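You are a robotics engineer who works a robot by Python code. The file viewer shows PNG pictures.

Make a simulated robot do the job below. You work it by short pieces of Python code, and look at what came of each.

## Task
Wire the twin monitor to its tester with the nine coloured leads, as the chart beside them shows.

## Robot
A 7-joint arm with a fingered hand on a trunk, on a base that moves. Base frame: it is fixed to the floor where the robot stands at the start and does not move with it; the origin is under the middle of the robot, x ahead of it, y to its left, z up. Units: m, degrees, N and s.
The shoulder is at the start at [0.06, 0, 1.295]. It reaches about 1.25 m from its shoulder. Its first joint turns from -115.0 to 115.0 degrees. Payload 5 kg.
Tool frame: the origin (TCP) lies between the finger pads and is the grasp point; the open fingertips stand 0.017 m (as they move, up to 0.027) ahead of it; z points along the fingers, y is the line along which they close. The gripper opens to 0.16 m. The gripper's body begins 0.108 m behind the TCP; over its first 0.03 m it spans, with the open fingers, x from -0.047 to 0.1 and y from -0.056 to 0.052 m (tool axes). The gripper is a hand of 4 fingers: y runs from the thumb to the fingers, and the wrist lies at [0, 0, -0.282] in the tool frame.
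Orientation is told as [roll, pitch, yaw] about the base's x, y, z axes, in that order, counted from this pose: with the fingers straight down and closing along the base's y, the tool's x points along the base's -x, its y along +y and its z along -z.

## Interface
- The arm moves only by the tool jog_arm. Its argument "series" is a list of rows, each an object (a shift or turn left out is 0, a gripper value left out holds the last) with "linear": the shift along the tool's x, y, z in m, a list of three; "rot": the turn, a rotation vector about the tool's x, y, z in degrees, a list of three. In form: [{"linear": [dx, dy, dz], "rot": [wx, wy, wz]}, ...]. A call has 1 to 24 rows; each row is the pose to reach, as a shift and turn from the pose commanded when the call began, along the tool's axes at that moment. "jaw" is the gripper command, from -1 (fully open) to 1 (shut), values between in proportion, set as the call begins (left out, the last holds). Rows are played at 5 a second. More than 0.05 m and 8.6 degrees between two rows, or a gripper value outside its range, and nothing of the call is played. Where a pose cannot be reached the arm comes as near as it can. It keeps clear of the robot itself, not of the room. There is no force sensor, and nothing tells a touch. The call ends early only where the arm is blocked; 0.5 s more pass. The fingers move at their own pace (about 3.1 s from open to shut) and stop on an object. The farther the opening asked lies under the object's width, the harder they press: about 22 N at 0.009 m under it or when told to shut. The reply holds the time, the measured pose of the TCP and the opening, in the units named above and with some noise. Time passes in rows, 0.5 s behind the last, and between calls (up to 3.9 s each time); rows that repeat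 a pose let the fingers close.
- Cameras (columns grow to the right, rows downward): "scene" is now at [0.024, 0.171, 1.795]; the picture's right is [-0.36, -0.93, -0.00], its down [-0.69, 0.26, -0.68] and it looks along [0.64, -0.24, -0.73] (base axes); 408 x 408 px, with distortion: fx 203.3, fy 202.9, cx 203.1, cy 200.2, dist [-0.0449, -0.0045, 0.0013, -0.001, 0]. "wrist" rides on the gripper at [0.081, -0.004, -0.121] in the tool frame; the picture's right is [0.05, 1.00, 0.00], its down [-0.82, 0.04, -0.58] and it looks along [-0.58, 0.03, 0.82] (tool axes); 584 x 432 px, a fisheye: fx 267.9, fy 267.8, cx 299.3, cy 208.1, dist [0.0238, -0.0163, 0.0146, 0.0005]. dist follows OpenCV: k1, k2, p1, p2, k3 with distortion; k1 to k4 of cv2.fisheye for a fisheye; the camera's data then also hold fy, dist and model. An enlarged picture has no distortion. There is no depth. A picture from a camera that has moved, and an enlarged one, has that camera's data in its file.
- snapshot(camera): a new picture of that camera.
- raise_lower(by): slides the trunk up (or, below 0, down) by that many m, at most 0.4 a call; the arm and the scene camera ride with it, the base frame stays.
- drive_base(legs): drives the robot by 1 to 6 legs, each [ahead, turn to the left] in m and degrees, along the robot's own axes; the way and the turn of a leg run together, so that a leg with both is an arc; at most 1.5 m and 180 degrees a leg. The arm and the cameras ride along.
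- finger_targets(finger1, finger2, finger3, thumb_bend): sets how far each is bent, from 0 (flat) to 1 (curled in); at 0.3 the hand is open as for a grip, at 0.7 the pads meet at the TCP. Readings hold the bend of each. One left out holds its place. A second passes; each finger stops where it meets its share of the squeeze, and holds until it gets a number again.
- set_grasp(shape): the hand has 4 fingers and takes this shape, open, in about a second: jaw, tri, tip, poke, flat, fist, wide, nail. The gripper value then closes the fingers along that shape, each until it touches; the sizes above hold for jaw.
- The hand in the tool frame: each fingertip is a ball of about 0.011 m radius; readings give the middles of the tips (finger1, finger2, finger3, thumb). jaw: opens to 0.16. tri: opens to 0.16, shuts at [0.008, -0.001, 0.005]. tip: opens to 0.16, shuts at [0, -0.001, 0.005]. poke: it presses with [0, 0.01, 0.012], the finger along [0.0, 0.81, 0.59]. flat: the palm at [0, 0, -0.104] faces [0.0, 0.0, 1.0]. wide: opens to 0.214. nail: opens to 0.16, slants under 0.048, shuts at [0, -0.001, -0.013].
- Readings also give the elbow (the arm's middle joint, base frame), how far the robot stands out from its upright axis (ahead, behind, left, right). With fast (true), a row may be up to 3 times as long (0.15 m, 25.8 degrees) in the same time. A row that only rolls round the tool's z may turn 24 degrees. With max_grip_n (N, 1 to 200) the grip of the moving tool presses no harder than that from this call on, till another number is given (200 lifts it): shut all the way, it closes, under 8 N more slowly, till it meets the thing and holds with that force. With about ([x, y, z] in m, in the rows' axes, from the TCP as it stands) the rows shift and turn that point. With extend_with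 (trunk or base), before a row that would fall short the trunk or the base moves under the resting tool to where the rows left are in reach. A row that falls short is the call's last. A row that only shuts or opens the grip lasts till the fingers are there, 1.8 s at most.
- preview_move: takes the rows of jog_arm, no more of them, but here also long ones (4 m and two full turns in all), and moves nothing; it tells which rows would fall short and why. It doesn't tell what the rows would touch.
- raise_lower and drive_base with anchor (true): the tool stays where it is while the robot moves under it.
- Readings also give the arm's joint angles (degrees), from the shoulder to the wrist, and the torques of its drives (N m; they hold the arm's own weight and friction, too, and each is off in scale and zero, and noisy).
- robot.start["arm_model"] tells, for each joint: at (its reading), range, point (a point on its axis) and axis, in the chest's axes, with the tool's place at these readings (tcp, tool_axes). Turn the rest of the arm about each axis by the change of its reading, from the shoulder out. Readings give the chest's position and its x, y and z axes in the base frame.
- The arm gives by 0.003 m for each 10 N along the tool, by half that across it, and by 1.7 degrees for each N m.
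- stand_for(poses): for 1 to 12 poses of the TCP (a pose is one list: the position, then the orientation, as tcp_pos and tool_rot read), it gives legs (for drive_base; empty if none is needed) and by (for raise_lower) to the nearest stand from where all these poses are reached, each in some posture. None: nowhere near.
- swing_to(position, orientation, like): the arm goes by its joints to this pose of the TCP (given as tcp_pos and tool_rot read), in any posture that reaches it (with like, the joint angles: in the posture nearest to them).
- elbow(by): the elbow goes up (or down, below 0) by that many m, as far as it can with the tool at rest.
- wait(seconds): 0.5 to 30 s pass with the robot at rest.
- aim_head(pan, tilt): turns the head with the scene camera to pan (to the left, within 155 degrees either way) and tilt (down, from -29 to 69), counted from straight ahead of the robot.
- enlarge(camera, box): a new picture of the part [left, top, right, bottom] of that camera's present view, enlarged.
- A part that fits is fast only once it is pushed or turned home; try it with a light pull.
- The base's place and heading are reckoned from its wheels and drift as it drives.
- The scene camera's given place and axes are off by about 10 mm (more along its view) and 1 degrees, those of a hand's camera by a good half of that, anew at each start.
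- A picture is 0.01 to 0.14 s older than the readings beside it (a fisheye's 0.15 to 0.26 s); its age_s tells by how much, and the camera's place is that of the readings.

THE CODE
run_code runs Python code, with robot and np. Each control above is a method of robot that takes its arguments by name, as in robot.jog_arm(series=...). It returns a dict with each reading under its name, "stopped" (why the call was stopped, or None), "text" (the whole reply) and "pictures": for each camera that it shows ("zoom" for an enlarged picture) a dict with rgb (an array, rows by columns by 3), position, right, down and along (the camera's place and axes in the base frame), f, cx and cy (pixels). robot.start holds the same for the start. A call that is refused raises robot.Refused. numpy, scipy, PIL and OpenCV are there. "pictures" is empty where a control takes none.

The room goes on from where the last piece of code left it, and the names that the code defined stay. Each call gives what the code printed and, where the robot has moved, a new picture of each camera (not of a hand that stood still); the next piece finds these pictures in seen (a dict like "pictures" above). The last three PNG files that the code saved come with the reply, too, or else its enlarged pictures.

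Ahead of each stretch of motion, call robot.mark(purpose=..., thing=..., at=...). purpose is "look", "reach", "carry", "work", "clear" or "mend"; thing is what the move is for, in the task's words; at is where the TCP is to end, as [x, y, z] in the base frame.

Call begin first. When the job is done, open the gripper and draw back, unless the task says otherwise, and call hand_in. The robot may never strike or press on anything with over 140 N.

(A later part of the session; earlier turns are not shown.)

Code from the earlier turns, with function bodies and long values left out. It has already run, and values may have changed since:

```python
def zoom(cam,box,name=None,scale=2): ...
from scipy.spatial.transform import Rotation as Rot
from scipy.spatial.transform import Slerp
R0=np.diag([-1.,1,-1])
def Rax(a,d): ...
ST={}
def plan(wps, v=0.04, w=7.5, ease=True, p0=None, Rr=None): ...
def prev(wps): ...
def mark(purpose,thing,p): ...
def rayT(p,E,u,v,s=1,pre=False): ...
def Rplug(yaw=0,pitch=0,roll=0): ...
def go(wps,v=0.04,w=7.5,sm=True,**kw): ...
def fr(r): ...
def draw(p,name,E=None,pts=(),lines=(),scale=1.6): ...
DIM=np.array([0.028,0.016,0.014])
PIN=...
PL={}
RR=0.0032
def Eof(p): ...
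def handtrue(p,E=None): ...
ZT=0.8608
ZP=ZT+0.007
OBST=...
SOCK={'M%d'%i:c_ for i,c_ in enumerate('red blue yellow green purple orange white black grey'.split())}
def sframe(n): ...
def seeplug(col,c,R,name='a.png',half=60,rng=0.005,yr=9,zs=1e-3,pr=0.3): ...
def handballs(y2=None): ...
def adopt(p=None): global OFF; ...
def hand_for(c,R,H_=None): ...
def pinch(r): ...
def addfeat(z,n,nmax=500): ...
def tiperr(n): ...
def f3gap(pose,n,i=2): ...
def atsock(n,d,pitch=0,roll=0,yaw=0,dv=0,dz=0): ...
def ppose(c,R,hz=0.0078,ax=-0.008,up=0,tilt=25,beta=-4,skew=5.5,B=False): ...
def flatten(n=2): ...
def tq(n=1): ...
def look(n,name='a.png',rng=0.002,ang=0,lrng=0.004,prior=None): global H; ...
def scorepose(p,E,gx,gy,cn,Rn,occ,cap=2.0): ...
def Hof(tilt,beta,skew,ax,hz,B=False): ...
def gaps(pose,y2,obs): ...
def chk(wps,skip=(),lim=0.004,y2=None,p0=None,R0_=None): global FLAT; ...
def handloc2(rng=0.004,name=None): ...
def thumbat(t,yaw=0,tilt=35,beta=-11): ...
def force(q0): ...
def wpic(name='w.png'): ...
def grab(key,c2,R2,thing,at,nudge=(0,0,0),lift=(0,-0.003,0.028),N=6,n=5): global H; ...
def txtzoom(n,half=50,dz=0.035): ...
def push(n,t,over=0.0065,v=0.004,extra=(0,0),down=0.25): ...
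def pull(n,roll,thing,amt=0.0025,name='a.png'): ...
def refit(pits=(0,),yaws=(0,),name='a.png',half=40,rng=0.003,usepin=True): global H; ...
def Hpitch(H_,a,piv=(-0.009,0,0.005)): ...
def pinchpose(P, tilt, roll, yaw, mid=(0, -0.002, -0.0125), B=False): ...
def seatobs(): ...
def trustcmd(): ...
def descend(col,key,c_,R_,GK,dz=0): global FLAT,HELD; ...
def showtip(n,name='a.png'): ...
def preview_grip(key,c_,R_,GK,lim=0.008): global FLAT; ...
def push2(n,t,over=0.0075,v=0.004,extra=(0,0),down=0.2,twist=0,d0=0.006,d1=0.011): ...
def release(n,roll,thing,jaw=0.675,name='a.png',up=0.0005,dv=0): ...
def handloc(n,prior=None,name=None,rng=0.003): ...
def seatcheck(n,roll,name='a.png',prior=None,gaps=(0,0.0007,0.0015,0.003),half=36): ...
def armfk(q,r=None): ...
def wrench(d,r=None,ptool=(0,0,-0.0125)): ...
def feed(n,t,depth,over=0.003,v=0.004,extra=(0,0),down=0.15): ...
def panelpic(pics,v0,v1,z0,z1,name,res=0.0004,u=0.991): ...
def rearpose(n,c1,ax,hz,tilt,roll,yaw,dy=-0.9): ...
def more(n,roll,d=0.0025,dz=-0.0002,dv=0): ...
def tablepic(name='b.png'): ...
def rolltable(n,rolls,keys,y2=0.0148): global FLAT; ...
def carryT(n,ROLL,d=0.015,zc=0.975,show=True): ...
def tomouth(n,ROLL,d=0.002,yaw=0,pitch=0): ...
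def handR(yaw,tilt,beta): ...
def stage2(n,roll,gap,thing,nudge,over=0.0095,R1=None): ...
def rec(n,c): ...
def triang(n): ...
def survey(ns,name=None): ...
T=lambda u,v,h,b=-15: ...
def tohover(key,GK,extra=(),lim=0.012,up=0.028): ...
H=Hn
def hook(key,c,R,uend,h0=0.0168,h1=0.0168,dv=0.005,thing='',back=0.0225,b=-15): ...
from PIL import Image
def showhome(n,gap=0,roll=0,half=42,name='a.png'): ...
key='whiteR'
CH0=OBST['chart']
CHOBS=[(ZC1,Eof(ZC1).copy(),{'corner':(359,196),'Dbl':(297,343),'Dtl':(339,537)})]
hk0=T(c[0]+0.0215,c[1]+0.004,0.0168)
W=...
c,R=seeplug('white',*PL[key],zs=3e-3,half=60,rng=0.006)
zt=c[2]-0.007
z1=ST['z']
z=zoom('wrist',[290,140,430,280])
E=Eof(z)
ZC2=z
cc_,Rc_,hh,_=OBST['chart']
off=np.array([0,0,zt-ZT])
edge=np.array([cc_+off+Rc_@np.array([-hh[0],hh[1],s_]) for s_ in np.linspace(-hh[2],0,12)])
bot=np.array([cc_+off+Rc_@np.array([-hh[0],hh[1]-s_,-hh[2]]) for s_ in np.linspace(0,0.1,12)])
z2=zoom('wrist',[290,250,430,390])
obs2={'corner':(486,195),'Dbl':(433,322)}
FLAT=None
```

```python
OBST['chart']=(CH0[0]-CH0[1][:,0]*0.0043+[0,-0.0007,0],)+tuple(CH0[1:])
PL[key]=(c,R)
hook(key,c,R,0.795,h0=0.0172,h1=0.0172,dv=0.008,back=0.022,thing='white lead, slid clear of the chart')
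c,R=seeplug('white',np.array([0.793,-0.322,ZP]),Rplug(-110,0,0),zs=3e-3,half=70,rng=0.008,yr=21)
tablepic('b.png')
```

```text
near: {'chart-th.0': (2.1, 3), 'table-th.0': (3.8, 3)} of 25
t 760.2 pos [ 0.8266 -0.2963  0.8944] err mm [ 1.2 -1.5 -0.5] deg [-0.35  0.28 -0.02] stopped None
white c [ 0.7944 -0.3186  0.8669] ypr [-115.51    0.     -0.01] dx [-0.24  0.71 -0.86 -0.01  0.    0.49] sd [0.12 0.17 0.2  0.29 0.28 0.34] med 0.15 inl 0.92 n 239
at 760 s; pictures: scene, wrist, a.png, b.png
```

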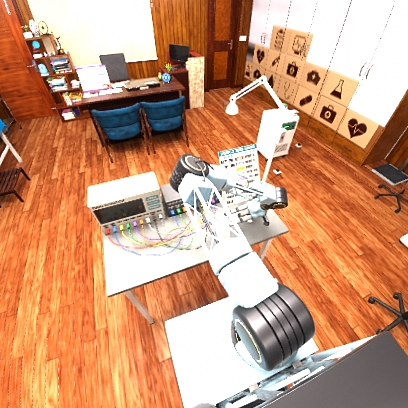

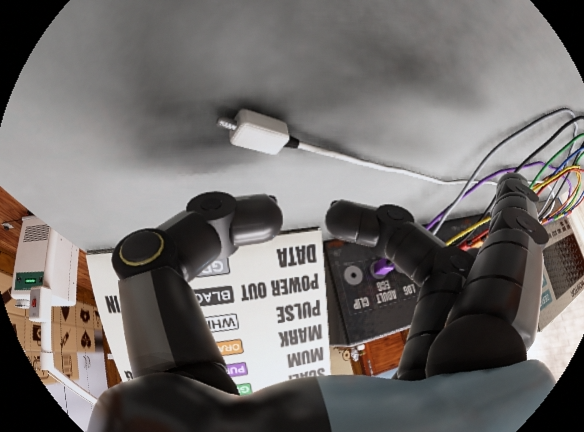

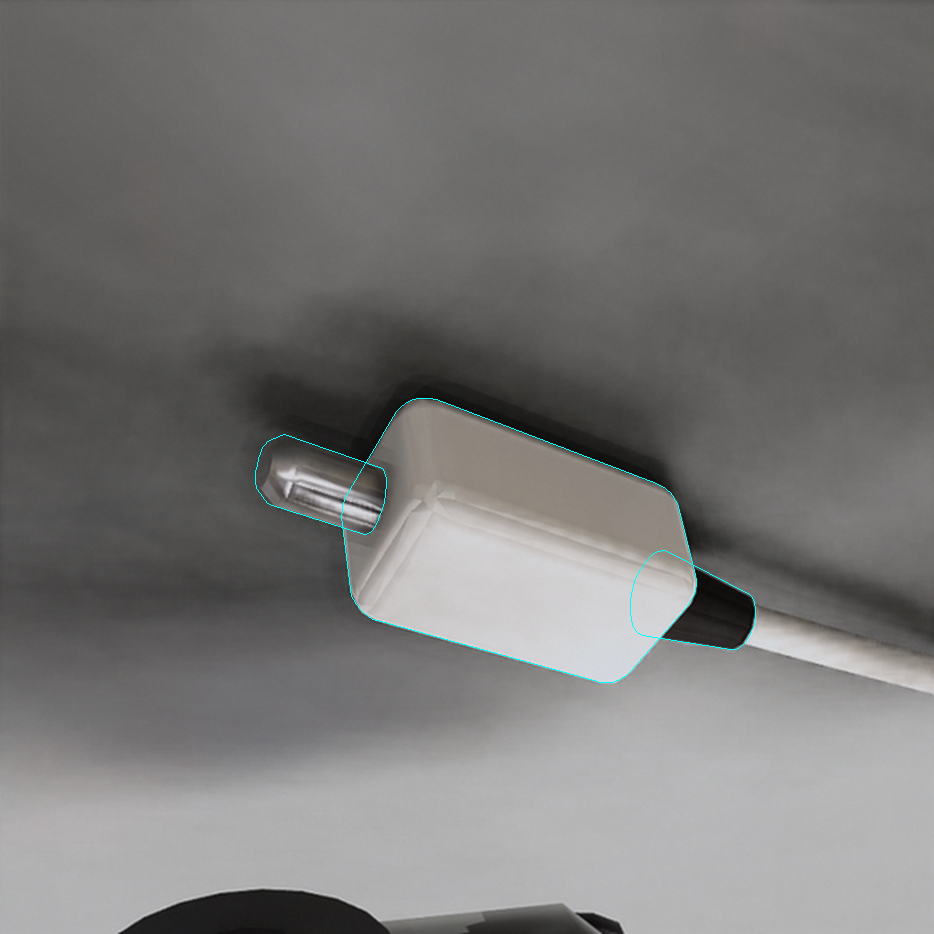

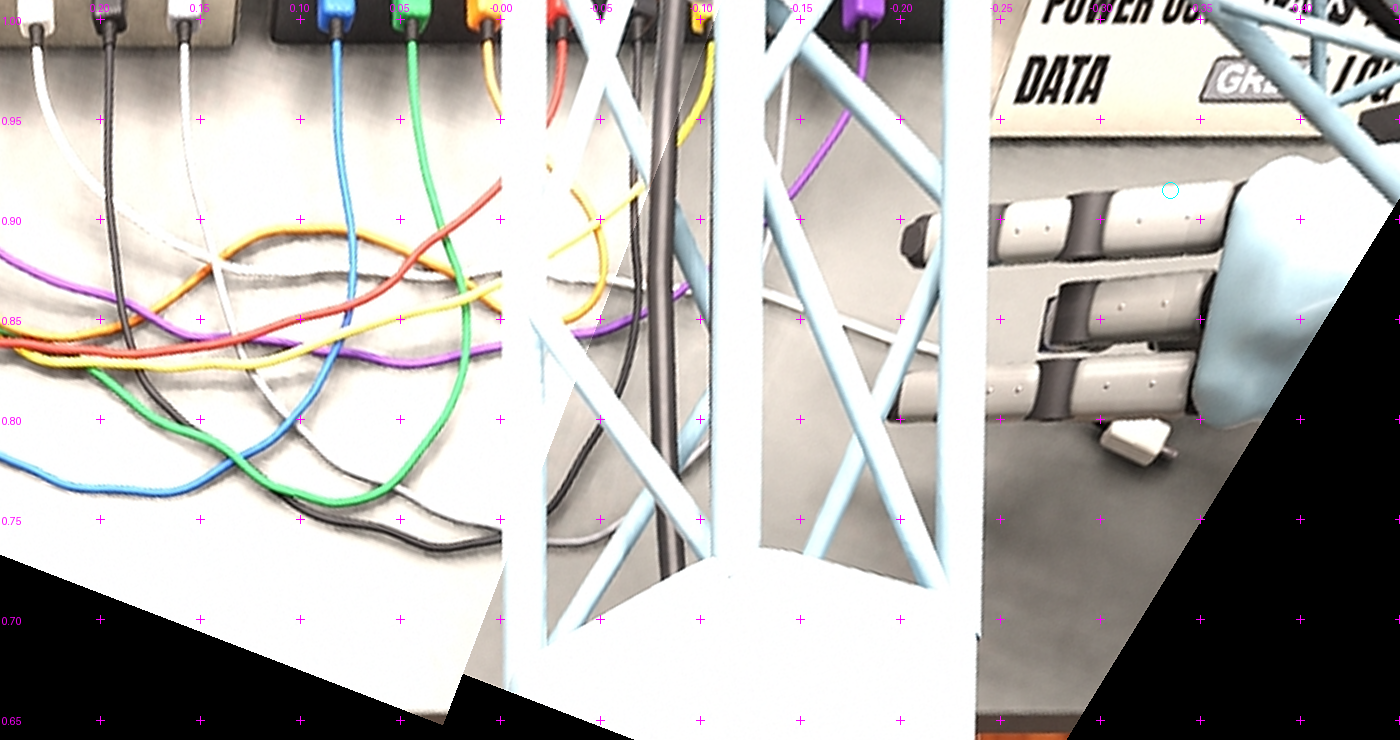

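```python
PL[key]=(c,R)
z=zoom('wrist',[105,160,295,350]); ZTH=z; E=Eof(z); hp,hR=handtrue(ST['pic'])
N,P=handballs(None); print([(n_,p_.round(4)) for n_,p_ in zip(N,P) if n_.startswith('th')][::8], ST['r']['fingertips'][3])
a=np.linspace(0,2*np.pi,40); L=[]
G=[p_ for n_,p_ in zip(N,P) if n_.startswith('th')][::8]
for g_,hl,r_ in ((G[1],0.013,0.0115),(G[2],0.018,0.014)):
    for x in (hl,-hl):
        L.append((hp+np.c_[np.full(40,x),g_[1]+r_*np.cos(a),g_[2]+r_*np.sin(a)]@hR.T,'cyan' if x>0 else 'red'))
draw(z,'a.png',E=E,lines=L,scale=2)
```

```text
[('th.0', array([ 0.    , -0.0237, -0.0145,  0.013 ])), ('th.1', array([ 0.    , -0.045 , -0.0247,  0.0135])), ('th.2', array([ 0.    , -0.0644, -0.0605,  0.018 ]))] [-0.0006, -0.0237, -0.0133]
at 760 s; pictures: a.png
```

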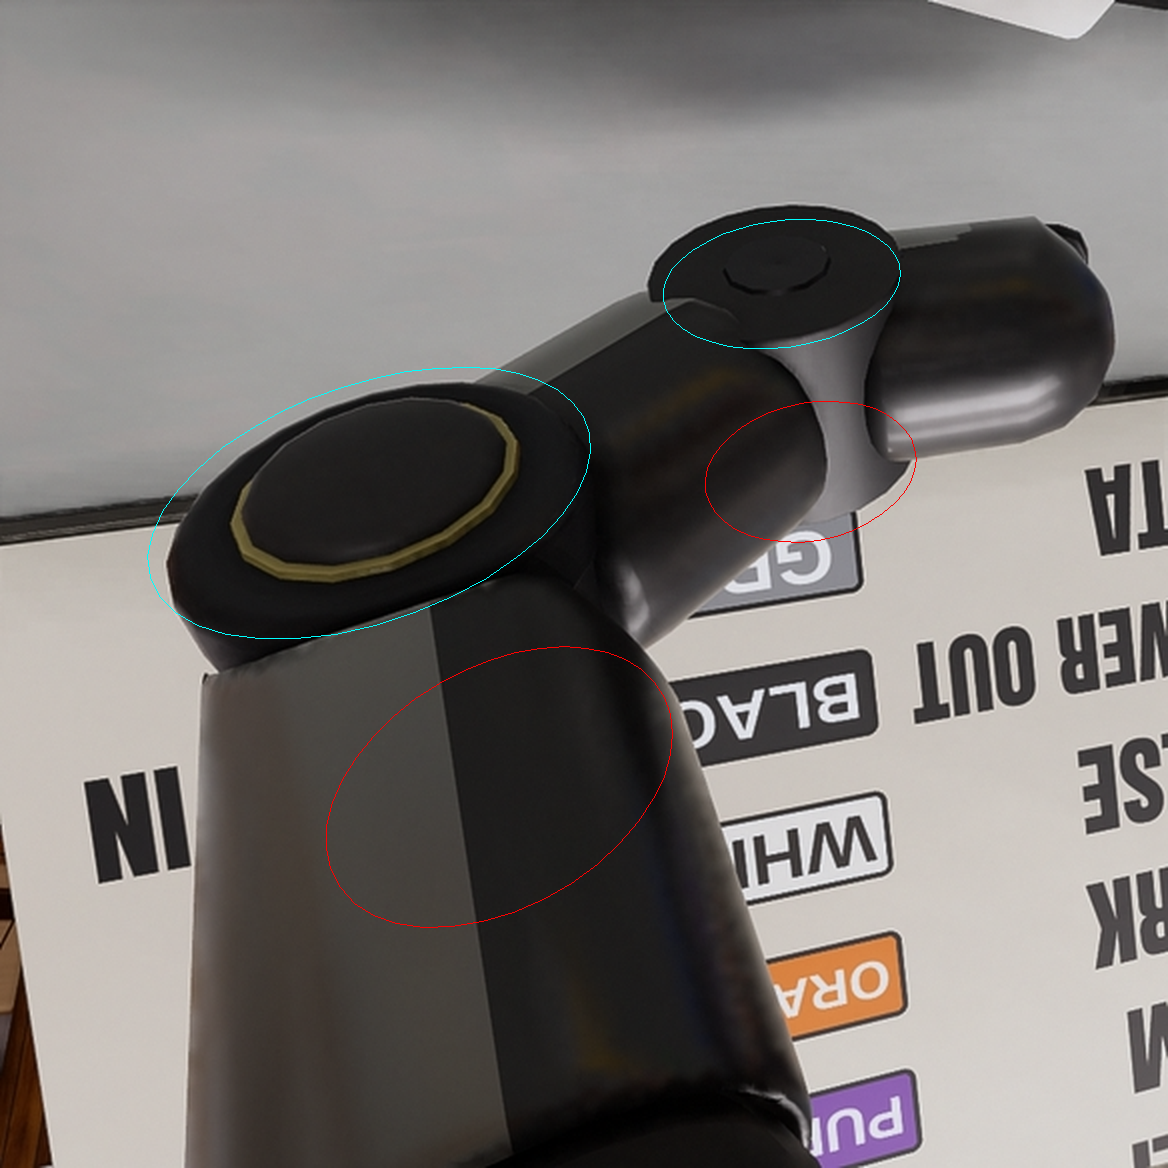

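```python
GK=dict(hz=0.0071,ax=-0.0125,tilt=28,beta=-5.6,skew=1.5)
# expected clearances at home for this grip
def homegaps(ax,hz,tilt,roll,skew,gap=0):
    global FLAT
    cf,Rf=atsock('T8',-0.009+gap,roll=roll); Rh=Rf@Rax('z',skew)@Rax('y',-tilt)@R0@Rax('x',-3.0)
    hp=(cf+Rf@np.array([ax,-1.5,hz])/1000-Rh@np.array([0,-0.002,-0.0135]),Rh)
    FLAT=True; so=seatobs(); o2={'T7':so['T7'],'chart':OBST['chart'],'tester':OBST['tester']}; s_=gaps(hp,0.0142,o2); FLAT=None; return s_
for roll in (4,8,12):
    for sk in (1,3): print(roll,sk,homegaps(-12.5,7.5,27.5,roll,sk))
print('purple-like',homegaps(-11,8.1,24.4,15,0.7))
W=tohover(key,GK,lim=0.025); g=ppose(*PL[key],**GK)
for q in plan(W,0.03,8)[::3]: print(q[0].round(3),'f1',(q[0]+q[1]@np.array([0.03,0.125,-0.015])).round(3),'f3',(q[0]+q[1]@np.array([-0.03,0.125,-0.015])).round(3))
```

```text
4 1 T7 f2.0   0.4 | chart th.1   3.6 | tester f3.0  -4.7
4 3 T7 f2.0   0.7 | chart th.1   2.5 | tester f3.0  -0.2
8 1 T7 f2.0   2.2 | chart th.1   2.1 | tester f3.0  -4.7
8 3 T7 f2.0   2.5 | chart th.1   0.9 | tester f3.0  -0.3
12 1 T7 f2.0   3.9 | chart th.1   0.6 | tester f3.0  -4.7
12 3 T7 f2.0   4.1 | chart th.1  -0.6 | tester f3.0  -0.3
purple-like T7 f2.0   5.5 | chart th.1  -1.7 | tester f3.0  -8.0
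{'hz': 0.0071, 'ax': -0.0125, 'tilt': 28, 'beta': -5.6, 'skew': 1.5} ['table-th.0 -0.5', 'chart-f1.0 8.8']
    table {'th': -0.5, 'f1': 0.5, 'f2': 2.8, 'f3': 29.5, 'cam': 50.7}
every row is in reach

near: {} of 42
[ 0.823 -0.296  0.896] f1 [ 0.791 -0.173  0.923] f3 [ 0.843 -0.18   0.95 ]
[ 0.816 -0.299  0.9  ] f1 [ 0.833 -0.173  0.924] f3 [ 0.88  -0.199  0.951]
[ 0.81  -0.303  0.904] f1 [ 0.873 -0.192  0.925] f3 [ 0.908 -0.234  0.951]
[ 0.805 -0.306  0.902] f1 [ 0.907 -0.228  0.919] f3 [ 0.924 -0.279  0.945]
[ 0.802 -0.31   0.896] f1 [ 0.926 -0.275  0.91 ] f3 [ 0.924 -0.329  0.937]
[ 0.799 -0.314  0.891] f1 [ 0.928 -0.328  0.901] f3 [ 0.906 -0.376  0.929]
at 760 s; pictures: scene, wrist
```

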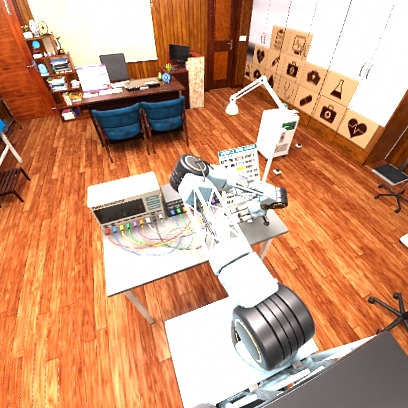

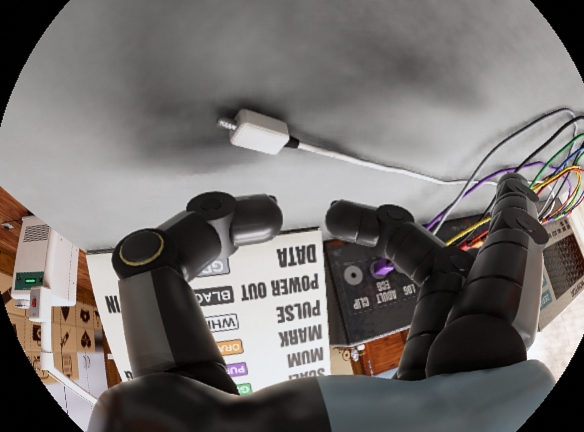

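```python
GK=dict(hz=0.0074,ax=-0.0125,tilt=27.5,beta=-5.5,skew=1.5)
W=tohover(key,GK,lim=0.025); g=ppose(*PL[key],**GK)
mark('reach','white lead',g[0])
go(W,v=0.03,w=8,jaw=0.69); trustcmd(); fr(ST['r'])
c,R=seeplug('white',*PL[key],zs=3e-3,half=60,rng=0.006)
```

```text
{'hz': 0.0074, 'ax': -0.0125, 'tilt': 27.5, 'beta': -5.5, 'skew': 1.5} ['table-th.0 -0.1', 'chart-f1.0 9.0']
    table {'th': -0.1, 'f1': 0.9, 'f2': 3.1, 'f3': 29.5, 'cam': 52.1}
every row is in reach

near: {} of 42
t 764.7 pos [ 0.8008 -0.3125  0.8925] err mm [1.3 0.9 1.1] deg [ 0.3 -0.3 -0. ] stopped None
t 764.7 [0.01, 0.69, 0.01, 0.54] [[29.9, 124.3, -15.2], [-0.5, 23.4, -10.4], [-30.3, 124.8, -15.2], [-0.2, -24.2, -13.7]] 0.024
white c [ 0.7936 -0.3198  0.8648] ypr [-115.39   -0.05    0.03] dx [ 4.05  0.76 -3.    0.04 -0.05  0.13] sd [0.39 0.07 0.27 0.27 0.27 0.23] med 0.15 inl 0.93 n 178
at 765 s; pictures: scene, wrist, a.png
```

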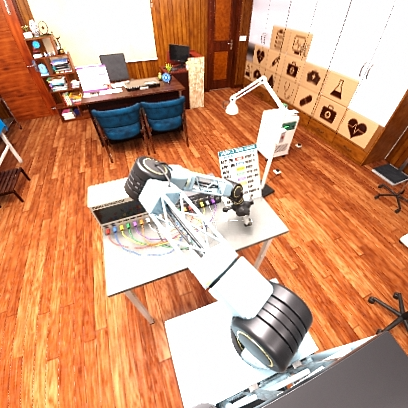

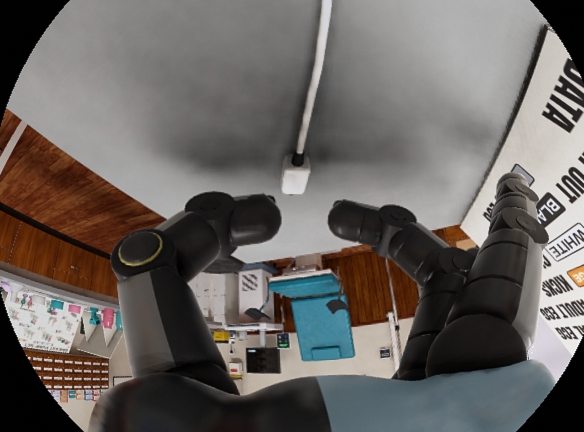

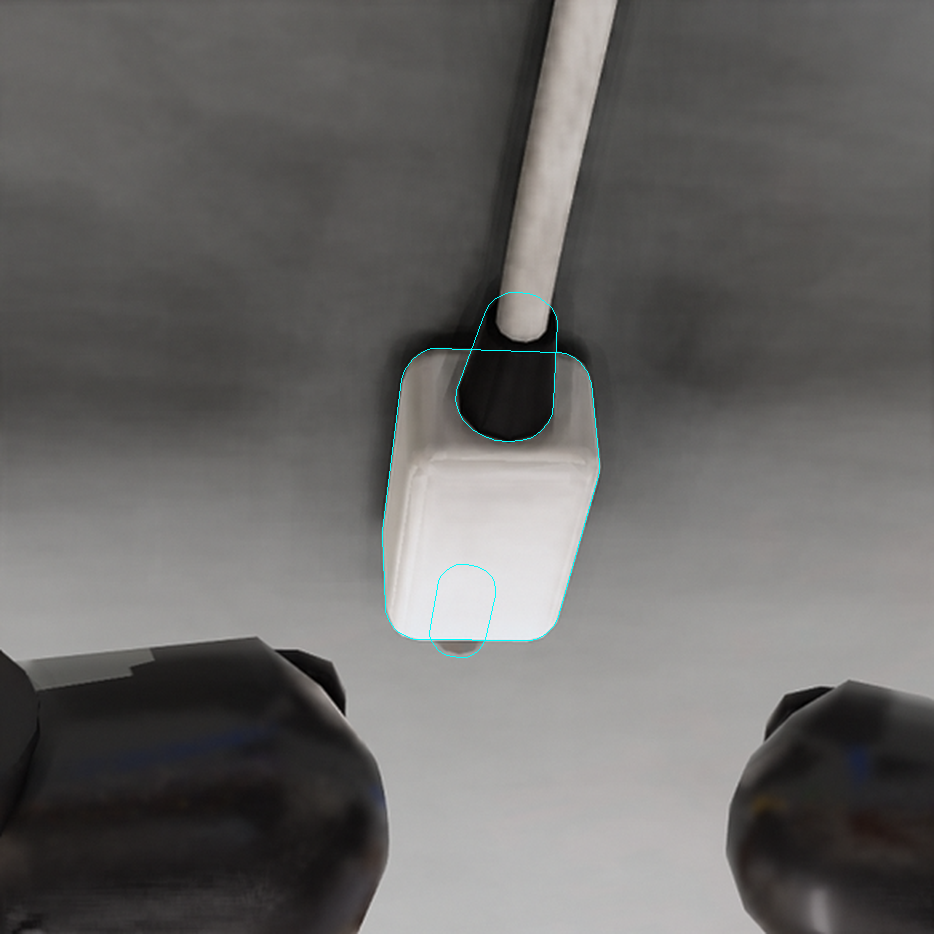

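```python
PL[key]=(c,R)
c2,R2,m=descend('white',key,c,R,GK,dz=0.0004); fr(ST['r'])
```

```text
t 765.7 pos [ 0.7982 -0.3141  0.8633] err mm [-0.5  0.5  1.7] deg [-0.17 -0.01 -0.17] stopped None
white c [ 0.795  -0.3196  0.8691] ypr [-115.38    0.4    -0.07] dx [-2.12 -0.55  1.11 -0.1   0.45  0.  ] sd [0.24 0.04 0.12 0.27 0.21 0.13] med 0.31 inl 0.92 n 277
tips in plug: f2 [-11.9  24.5   8.2] th [-10.5 -23.2   6.8] mid [-11.2   0.7   7.5] f1 [-47.9 123.7   6.9]
t 765.7 [0.01, 0.69, 0.01, 0.54] [[29.9, 124.3, -15.2], [-0.5, 23.4, -10.4], [-30.3, 124.8, -15.2], [-0.2, -24.2, -13.7]] 0.024
at 766 s; pictures: scene, wrist, a.png
```

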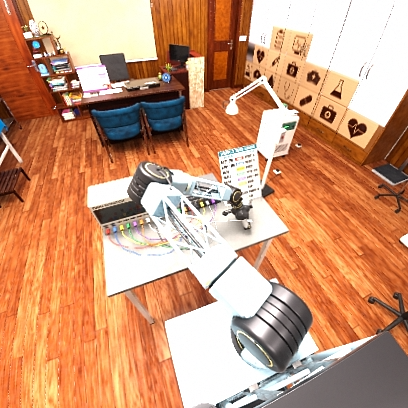

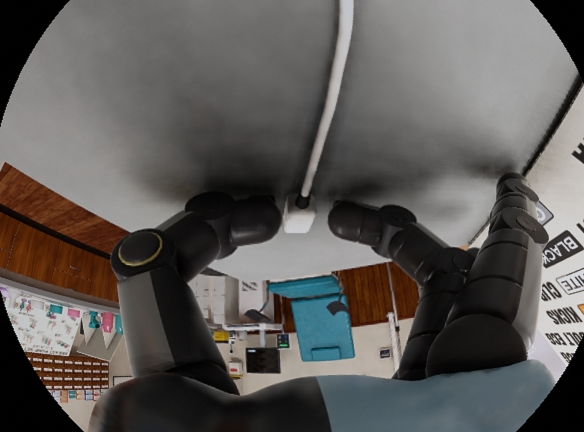

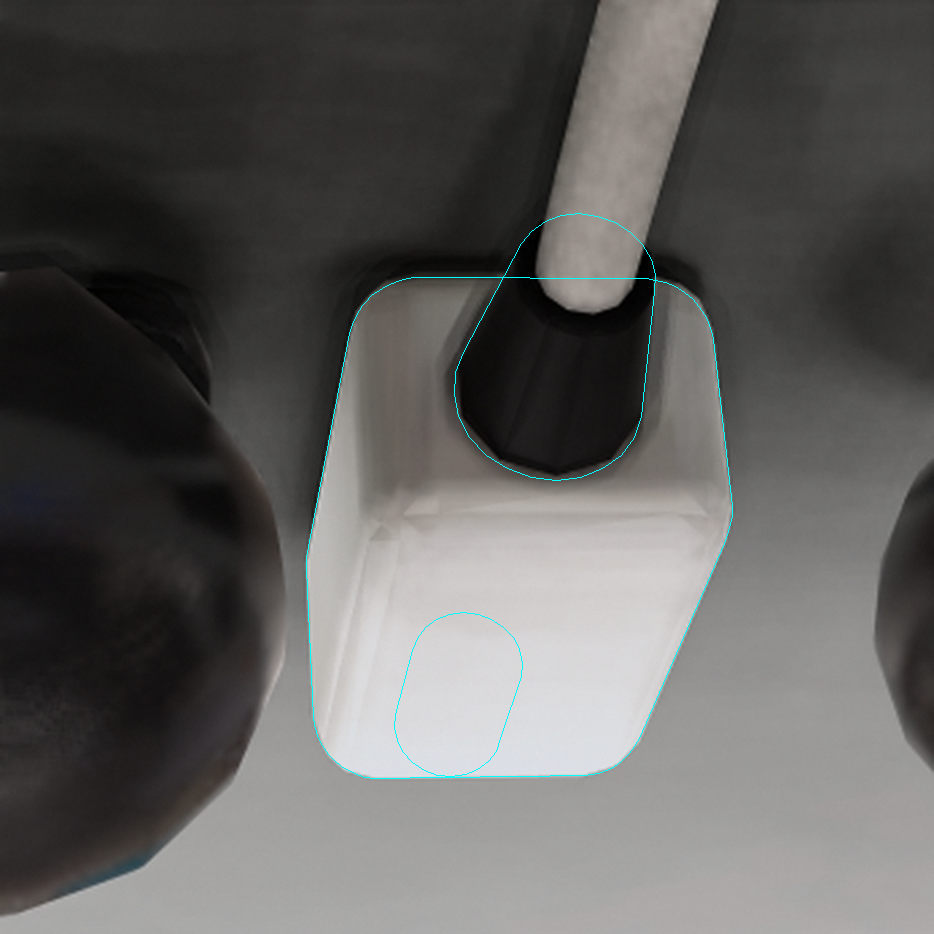

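```python
n='T8'; print(SOCK[n])
at=atsock(n,0.015)[0]
grab(key,c2,R2,'white lead',at,nudge=(-0.0016,-0.0016,-0.0005),lift=(-0.001,0.002,0.028))
def t8gaps(roll,gap=0,yaw=0,y2=0.0142):
    global FLAT
    hp=hand_for(*atsock('T8',-0.009+gap,roll=roll,yaw=yaw)); FLAT=True; so=seatobs()
    s_=gaps(hp,y2,{'T7':so['T7'],'T7tail':so['T7tail'],'chart':OBST['chart'],'tester':OBST['tester']}); FLAT=None; return s_
for roll in (5,8,11): print(roll,t8gaps(roll))
```

```text
white
t 767.2 pos [ 0.799 -0.314  0.861] err mm [ 1.1 -1.5 -0.1] deg [-0.22 -0.28 -0.17] stopped None
t 767.2 [0.08, 0.72, 0.12, 0.57] [[29.9, 117.1, -8.4], [-0.9, 15.5, -11.6], [-29.6, 112.6, -4.5], [0.5, -20.5, -14.6]] 0.0119
t 768.3 pos [ 0.7961 -0.3111  0.8881] err mm [-0.8 -0.6 -1.1] deg [-0.19 -0.11 -0.13] stopped None
t 768.3 [0.2, 0.72, 0.21, 0.57] [[29.4, 103.7, 0.3], [-0.3, 15.9, -10.7], [-29.7, 102.3, 0.7], [0.5, -20.5, -14.6]] 0.0104
white c [ 0.7929 -0.3181  0.8943] ypr [-114.64   -0.01    0.25] dx [-0.38  0.3   0.06  0.22 -0.45  0.71] sd [0.93 0.16 0.45 0.51 0.61 0.32] med 0.30 inl 0.91 n 151
tips in plug [[-12.9, 16.5, 7.3], [-13.4, -20.1, 7.3]] H [-8.17 -1.88 -0.03] tilt 27.5 change mm [-0.18 -0.93  0.04] deg [ 0.22 -0.45  0.71]
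5 T7 f2.0   2.7 | T7tail f2.0   6.8 | chart th.1   3.1 | tester f3.0  -2.0
8 T7 f2.0   3.9 | T7tail f2.0   8.4 | chart th.1   2.0 | tester f3.0  -2.0
11 T7 f2.0   5.1 | T7tail f2.0   9.9 | chart th.1   0.8 | tester f3.0  -2.0
at 768 s; pictures: scene, wrist, a.png
```

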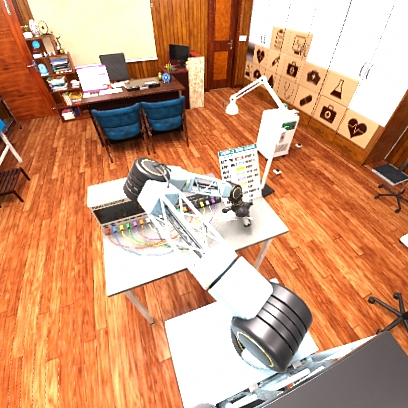

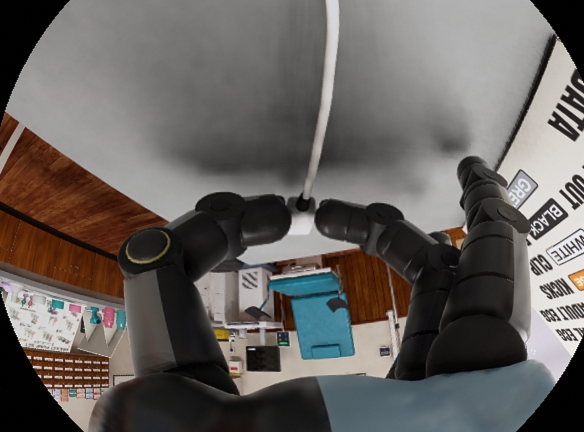

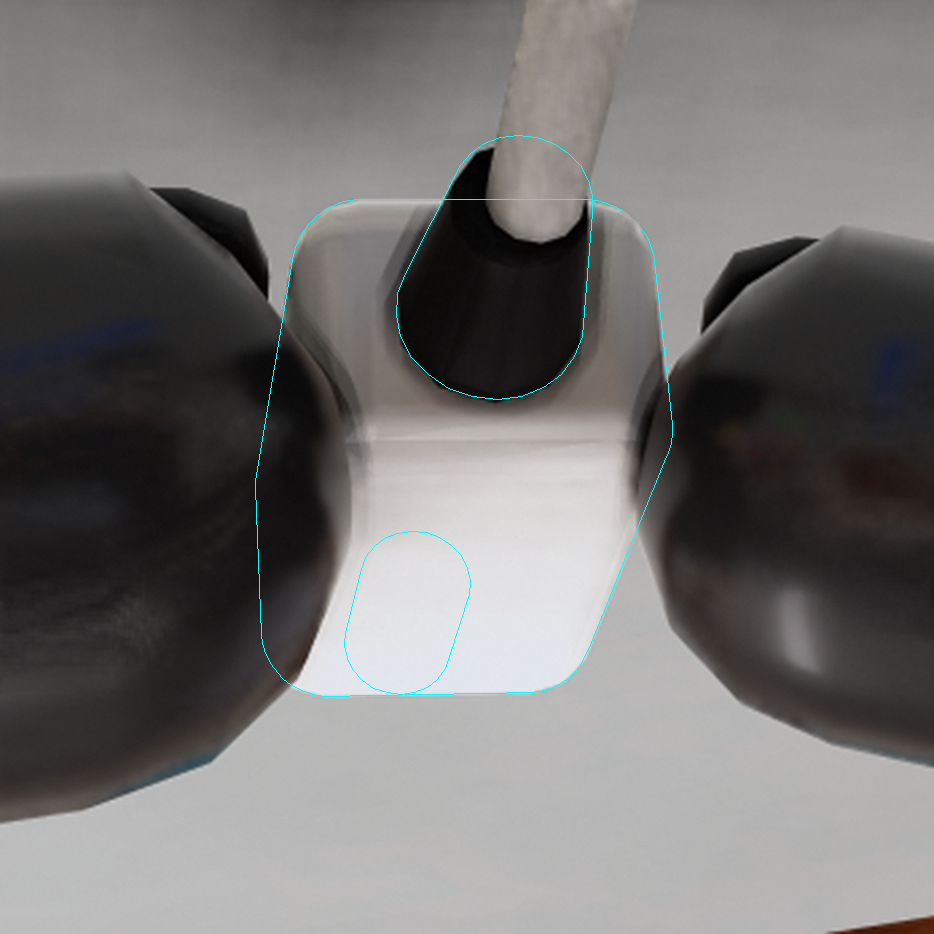

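```python
ROLL=7; adopt()
tgt=hand_for(*atsock(n,0.015,roll=ROLL)); p0=ST['cp'].copy(); sl=Slerp([0,1],Rot.from_matrix([ST['cR'],tgt[1]]))
pre=(tgt[0]+[-0.008,0,0.013],tgt[1])
W1=[(p0+[0.001,0.016,0.004],sl(0.15).as_matrix())]
W=[(np.array([0.805,-0.27,0.91]),sl(0.45).as_matrix()),(np.array([0.835,-0.23,0.928]),sl(0.8).as_matrix()),(np.array([0.885,-0.203,0.928]),sl(0.98).as_matrix()),pre,pre]
print(prev(W1+W)[:22]); chk(W1+W,y2=0.0159,lim=0.02)
for q in plan(W1+W,0.03,8)[::3]+[pre]: print(q[0].round(3),'f1',(q[0]+q[1]@np.array([0.03,0.094,0.005])).round(3),'f3',(q[0]+q[1]@np.array([-0.03,0.094,0.005])).round(3))
mark('carry','white lead, to the tester CLIP socket',tgt[0])
go(W1,v=0.005,w=4.5,sm=False,jaw=1,max_grip_n=200); fr(ST['r'])
w=pinch(ST['r']); w=w[0,1]-w[1,1]; print('width',w); assert w>0.029,'pinch changed'
go(W,v=0.03,w=8); fr(ST['r'])
flatten(3)
look(n,name=None,rng=0.001,lrng=0.005); refit(); tiperr(n)
for roll in (5,8,11): print(roll,t8gaps(roll))
```

```text
every row is in reach

near: {} of 53
[ 0.798 -0.307  0.892] f1 [ 0.896 -0.309  0.883] f3 [ 0.879 -0.36   0.91 ]
[ 0.8   -0.291  0.898] f1 [ 0.894 -0.262  0.89 ] f3 [ 0.893 -0.316  0.917]
[ 0.804 -0.275  0.907] f1 [ 0.882 -0.215  0.902] f3 [ 0.9   -0.266  0.928]
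[ 0.815 -0.257  0.916] f1 [ 0.868 -0.173  0.913] f3 [ 0.901 -0.215  0.939]
[ 0.83  -0.237  0.925] f1 [ 0.851 -0.14   0.924] f3 [ 0.897 -0.168  0.951]
[ 0.868 -0.212  0.928] f1 [ 0.854 -0.114  0.929] f3 [ 0.906 -0.125  0.956]
[ 0.939 -0.199  0.922] f1 [ 0.909 -0.105  0.923] f3 [ 0.962 -0.107  0.951]
[ 0.939 -0.199  0.922] f1 [ 0.909 -0.105  0.923] f3 [ 0.962 -0.107  0.951]
t 769.9 pos [ 0.7992 -0.2962  0.8944] err mm [ 0.6  0.  -0.3] deg [0.21 0.14 0.05] stopped None
t 769.9 [0.28, 0.73, 0.24, 0.58] [[29.3, 94.6, 5.4], [0.3, 14.4, -12.2], [-29.8, 97.6, 3.1], [-0.5, -19.3, -14.2]] 0.0099
width 0.0337
t 774.0 pos [ 0.9398 -0.1965  0.9226] err mm [1.1 2.2 0.4] deg [-0.14  0.14 -0.04] stopped None
t 774.0 [0.27, 0.73, 0.27, 0.58] [[29.3, 94.6, 5.4], [0.3, 14.4, -12.2], [-30.4, 94.5, 5.1], [-0.3, -18.3, -13.6]] 0.0092
t 775.9 [0.0, 0.73, 0.0, 0.58] [[29.9, 126.3, -17.5], [0.3, 14.4, -12.2], [-29.3, 126.3, -15.9], [-0.3, -18.3, -13.6]] 0.1325
locate dpos [-2.08 -0.01 -0.37] drot [ 0.08  0.01 -0.  ] med 0.39 inl 0.74 n 835 ['T8', 'txt']
true-cmd [-1.15  2.27 -0.03]
white c [ 0.9443 -0.1985  0.9262] ypr [ 1.19 -0.5   8.32] dx [-0.7   0.25  0.4   1.4  -0.43  1.16] sd [1.05 0.18 0.52 0.39 0.69 0.26] med 0.13 inl 0.98 n 117
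tips in plug [[-13.1, 15.2, 7.3], [-12.0, -17.5, 6.9]] H [-7.92 -1.63 -0.81] tilt 27.2 change mm [-0.6   0.17  0.59] deg [ 1.4  -0.43  1.16]
finger gap 31.6
tip rel. hole mm [-24.74   2.79  13.77] ypr [ 1.   -0.5   8.32]
white c [ 0.944  -0.1986  0.9263] ypr [ 1.24 -0.3   8.4 ] dx [-0.32 -0.03  0.17  0.07  0.2   0.02] sd [1.14 0.16 0.58 0.45 0.75 0.3 ] med 0.08 inl 1.00 n 104
tilt 27.4
tips in plug: f2 [-12.8  15.2   7.1] th [-11.7 -17.5   6.7] mid [-12.2  -1.1   6.9] f1 [-45.3 126.4   4.7]
tip rel. hole mm [-25.07   2.75  13.86] ypr [ 1.05 -0.3   8.4 ]
5 T7 f2.0   0.9 | T7tail f2.0   5.4 | chart th.1   3.3 | tester f3.0  -5.6
8 T7 f2.0   2.2 | T7tail f2.0   6.9 | chart th.1   2.1 | tester f3.0  -5.6
11 T7 f2.0   3.5 | T7tail f2.0   8.5 | chart th.1   1.0 | tester f3.0  -5.6
at 776 s; pictures: scene, wrist, a.png
```

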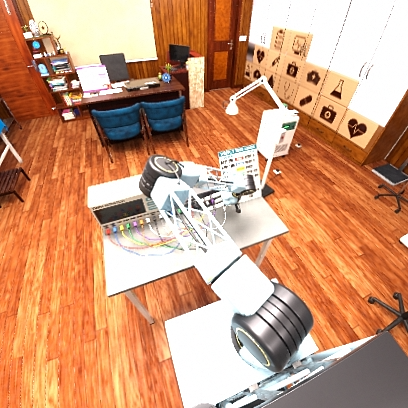

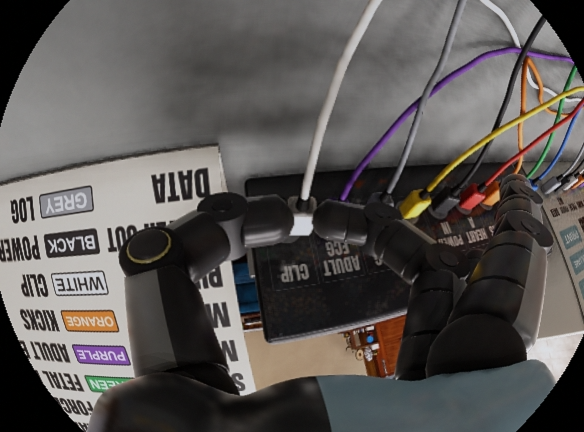

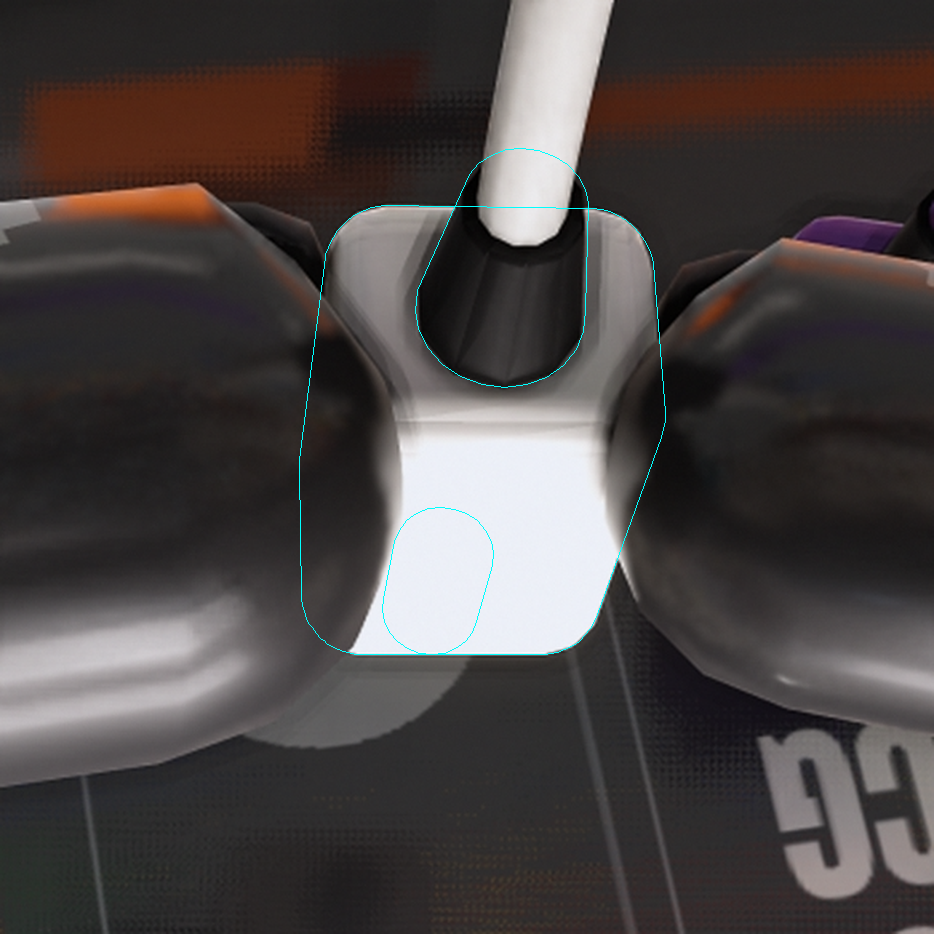

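```python
ROLL=9
try: addfeat(txtzoom(n,50,0.04),n)
except Exception as e: print('feat',e)
adopt(); tgt=hand_for(*atsock(n,0.0022,roll=ROLL,yaw=0.8))
W=[(tgt[0]+[-0.009,0,0.0015],tgt[1],0.018),(tgt[0],tgt[1],0.009),tgt,tgt]
chk(W,y2=0.0145,lim=0.01)
go(W,sm=False); fr(ST['r'])
look(n,name=None,rng=0); refit(pits=(0,),half=36,rng=0.001,usepin=False); t=tiperr(n); showtip(n)
```

```text
features 500
near: {'T7tail-f2.0': (7.9, 3), 'tester-f3.0': (7.3, 3), 'T7-f2.0': (8.1, 3)} of 6
t 777.2 pos [ 0.9599 -0.1994  0.9081] err mm [-0.5 -0.5 -0.4] deg [ 0.14 -0.05  0.25] stopped None
t 777.2 [0.0, 0.73, 0.0, 0.58] [[29.9, 126.3, -17.5], [0.3, 14.4, -12.2], [-29.3, 126.3, -15.9], [-0.3, -18.3, -13.6]] 0.1325
locate dpos [-1.78  0.86 -0.07] drot [ 0.02 -0.01  0.05] med 0.33 inl 0.81 n 1958 ['T4', 'T5', 'T8', 'txt']
true-cmd [-0.16  0.45 -0.04]
white c [ 0.9666 -0.2008  0.9126] ypr [ 1.22 -0.03  9.15] dx [-0.06 -0.03  0.02 -0.01  0.02 -0.07] sd [1.04 0.15 0.53 0.39 0.68 0.26] med 0.08 inl 0.99 n 117
tips in plug [[-12.7, 15.2, 7.0], [-11.7, -17.5, 6.6]] H [-7.67 -1.66 -1.16] tilt 27.4 change mm [-0.06 -0.03  0.02] deg [-0.01  0.02 -0.07]
finger gap 8.7
tip rel. hole mm [-2.41  0.53 -0.01] ypr [ 1.04 -0.03  9.15]
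white c [ 0.9665 -0.2008  0.9126] ypr [1.24 0.06 9.12] dx [-0.08 -0.01  0.04 -0.03  0.09  0.  ] sd [1.04 0.15 0.53 0.39 0.68 0.26] med 0.08 inl 0.99 n 117
tilt 27.5
tips in plug: f2 [-12.6  15.2   7. ] th [-11.6 -17.5   6.6] mid [-12.1  -1.1   6.8] f1 [-45.3 126.4   4.6]
tip rel. hole mm [-2.49  0.52 -0.01] ypr [1.05 0.06 9.12]
at 777 s; pictures: scene, wrist, a.png
```

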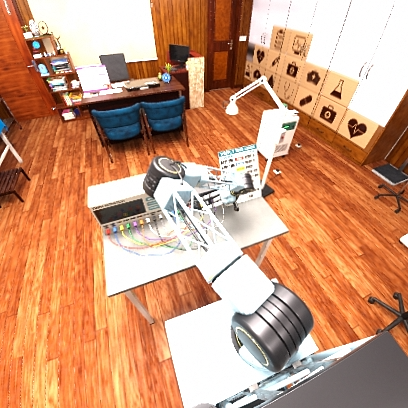

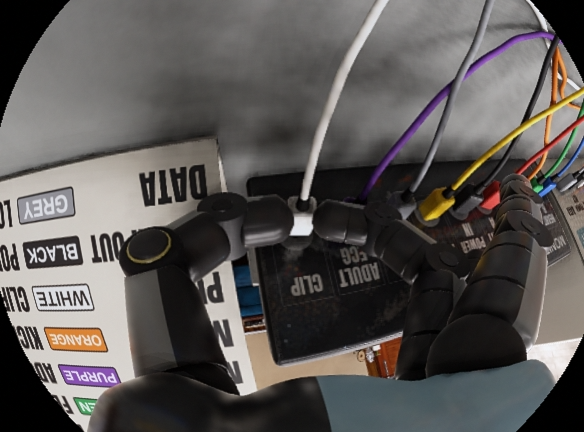

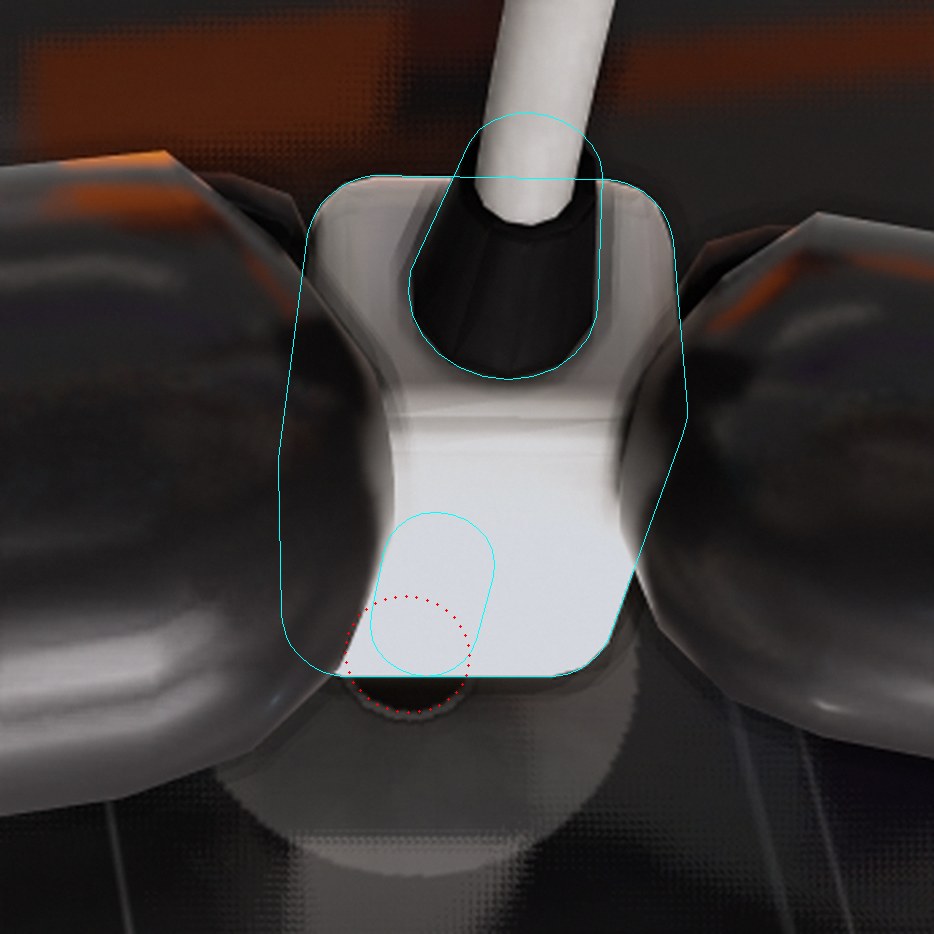

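```python
def push3(n,t,over=0.006,v=0.004,twist=0,d0=0.003,d1=0.007,dv=0.0012,dz=-0.0004):
    s,Rs=sframe(n); L=PIN[SOCK[n]][0]; p0=ST['cp'].copy(); R_=ST['cR'].copy(); a=max(0,min(0.001,-t[0]-0.001))
    p1=p0+Rs@np.array([a,-t[1],-t[2]]); at=lambda d:p1+Rs[:,0]*(-t[0]-a+d)
    P=pinch(ST['r']).mean(0); Rp=R_@H[1]; Rt=Rot.from_rotvec(np.radians(twist)*Rp[:,2]).as_matrix()@R_; sh=R_@P-Rt@P
    ST['q0']=tq(); ST['home']=at(L)+sh; ST['h0']=handtrue(ST['pic'])[0]+(ST['home']-p0)
    p2=at(L+over)+sh+[0,dv,dz]
    go([(p1,R_),(at(d0),R_,v),(at(d1)+sh+[0,0.3*dv,0.3*dz],Rt,v),(p2,Rt,v),(p2,Rt),(p2,Rt)],w=1.5,sm=False,tol=0.018); wrench(tq()-ST['q0'])
mark('work','white lead, into the tester CLIP socket',ST['cp']+[0.0115,-0.0005,0])
push3(n,t,over=0.006,twist=1.2); fr(ST['r'])
c1,R1=seatcheck(n,ROLL,prior=ST['h0'],gaps=(0,0.0007,0.0015,0.003,0.005))
def nowgaps(y2=0.0142):
    global FLAT
    FLAT=True; so=seatobs(); print(gaps(handtrue(ST['pic']),y2,{'T7':so['T7'],'T7tail':so['T7tail'],'chart':OBST['chart'],'tester':OBST['tester']})); FLAT=None
nowgaps()
def chartpic(name='b.png',box=[140,90,290,240]):
    z=zoom('wrist',box); cc_,Rc_,hh,_=OBST['chart']
    edge=np.array([cc_+Rc_@np.array([-hh[0],hh[1],s_]) for s_ in np.linspace(-hh[2],-0.05,12)]); bot=np.array([cc_+Rc_@np.array([-hh[0],hh[1]-s_,-hh[2]]) for s_ in np.linspace(0,0.06,12)])
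    draw(z,name,E=Eof(z),lines=[(edge,'red'),(bot,'red')],pts=[(np.array([[0.9466,-0.245,0.8652],[0.9535,-0.2532,0.8776]]),'cyan')])
chartpic()
```

```text
t 779.4 pos [ 0.9713 -0.201   0.9092] err mm [-6.6 -3.   1.1] deg [-0.05  0.07  0.05] stopped None
F by hand (u,v,z) [13.6  0.7  0.1] resid [ 0.28 -0.27  0.38 -0.   -0.05  0.07 -0.06]
t 779.4 [0.0, 0.73, 0.0, 0.58] [[29.9, 126.3, -17.5], [0.3, 14.4, -12.2], [-29.3, 126.3, -15.9], [0.3, -18.7, -14.1]] 0.1324
locate dpos [-1.66  0.7  -0.21] drot [0.06 0.02 0.08] med 0.32 inl 0.83 n 1782 ['T4', 'T5', 'T6', 'T8', 'txt']
true-cmd [-6.21 -2.09  1.21]
hand vs prior [-0.05 -1.31  0.85]
white c [ 0.9777 -0.2018  0.9131] ypr [3.02 1.29 9.72] dx [ 0.29 -0.04  0.12  0.73 -0.72 -0.05] sd [0.78 0.15 0.21 0.37 0.5  0.24] med 0.18 inl 0.97 n 120
T8 front face gap 0.40 lat -0.28 0.21 ypr [2.8 1.3 9.7]
tips in plug: f2 [-12.4  15.    7. ] th [-12.4 -18.2   7.1] mid [-12.4  -1.6   7. ] f1 [-43.9 126.4   2.4]
T7 f2.0   4.6 | T7tail f2.0   9.2 | chart th.1   0.4 | tester f3.0  -1.2
at 779 s; pictures: scene, wrist, a.png, b.png
```

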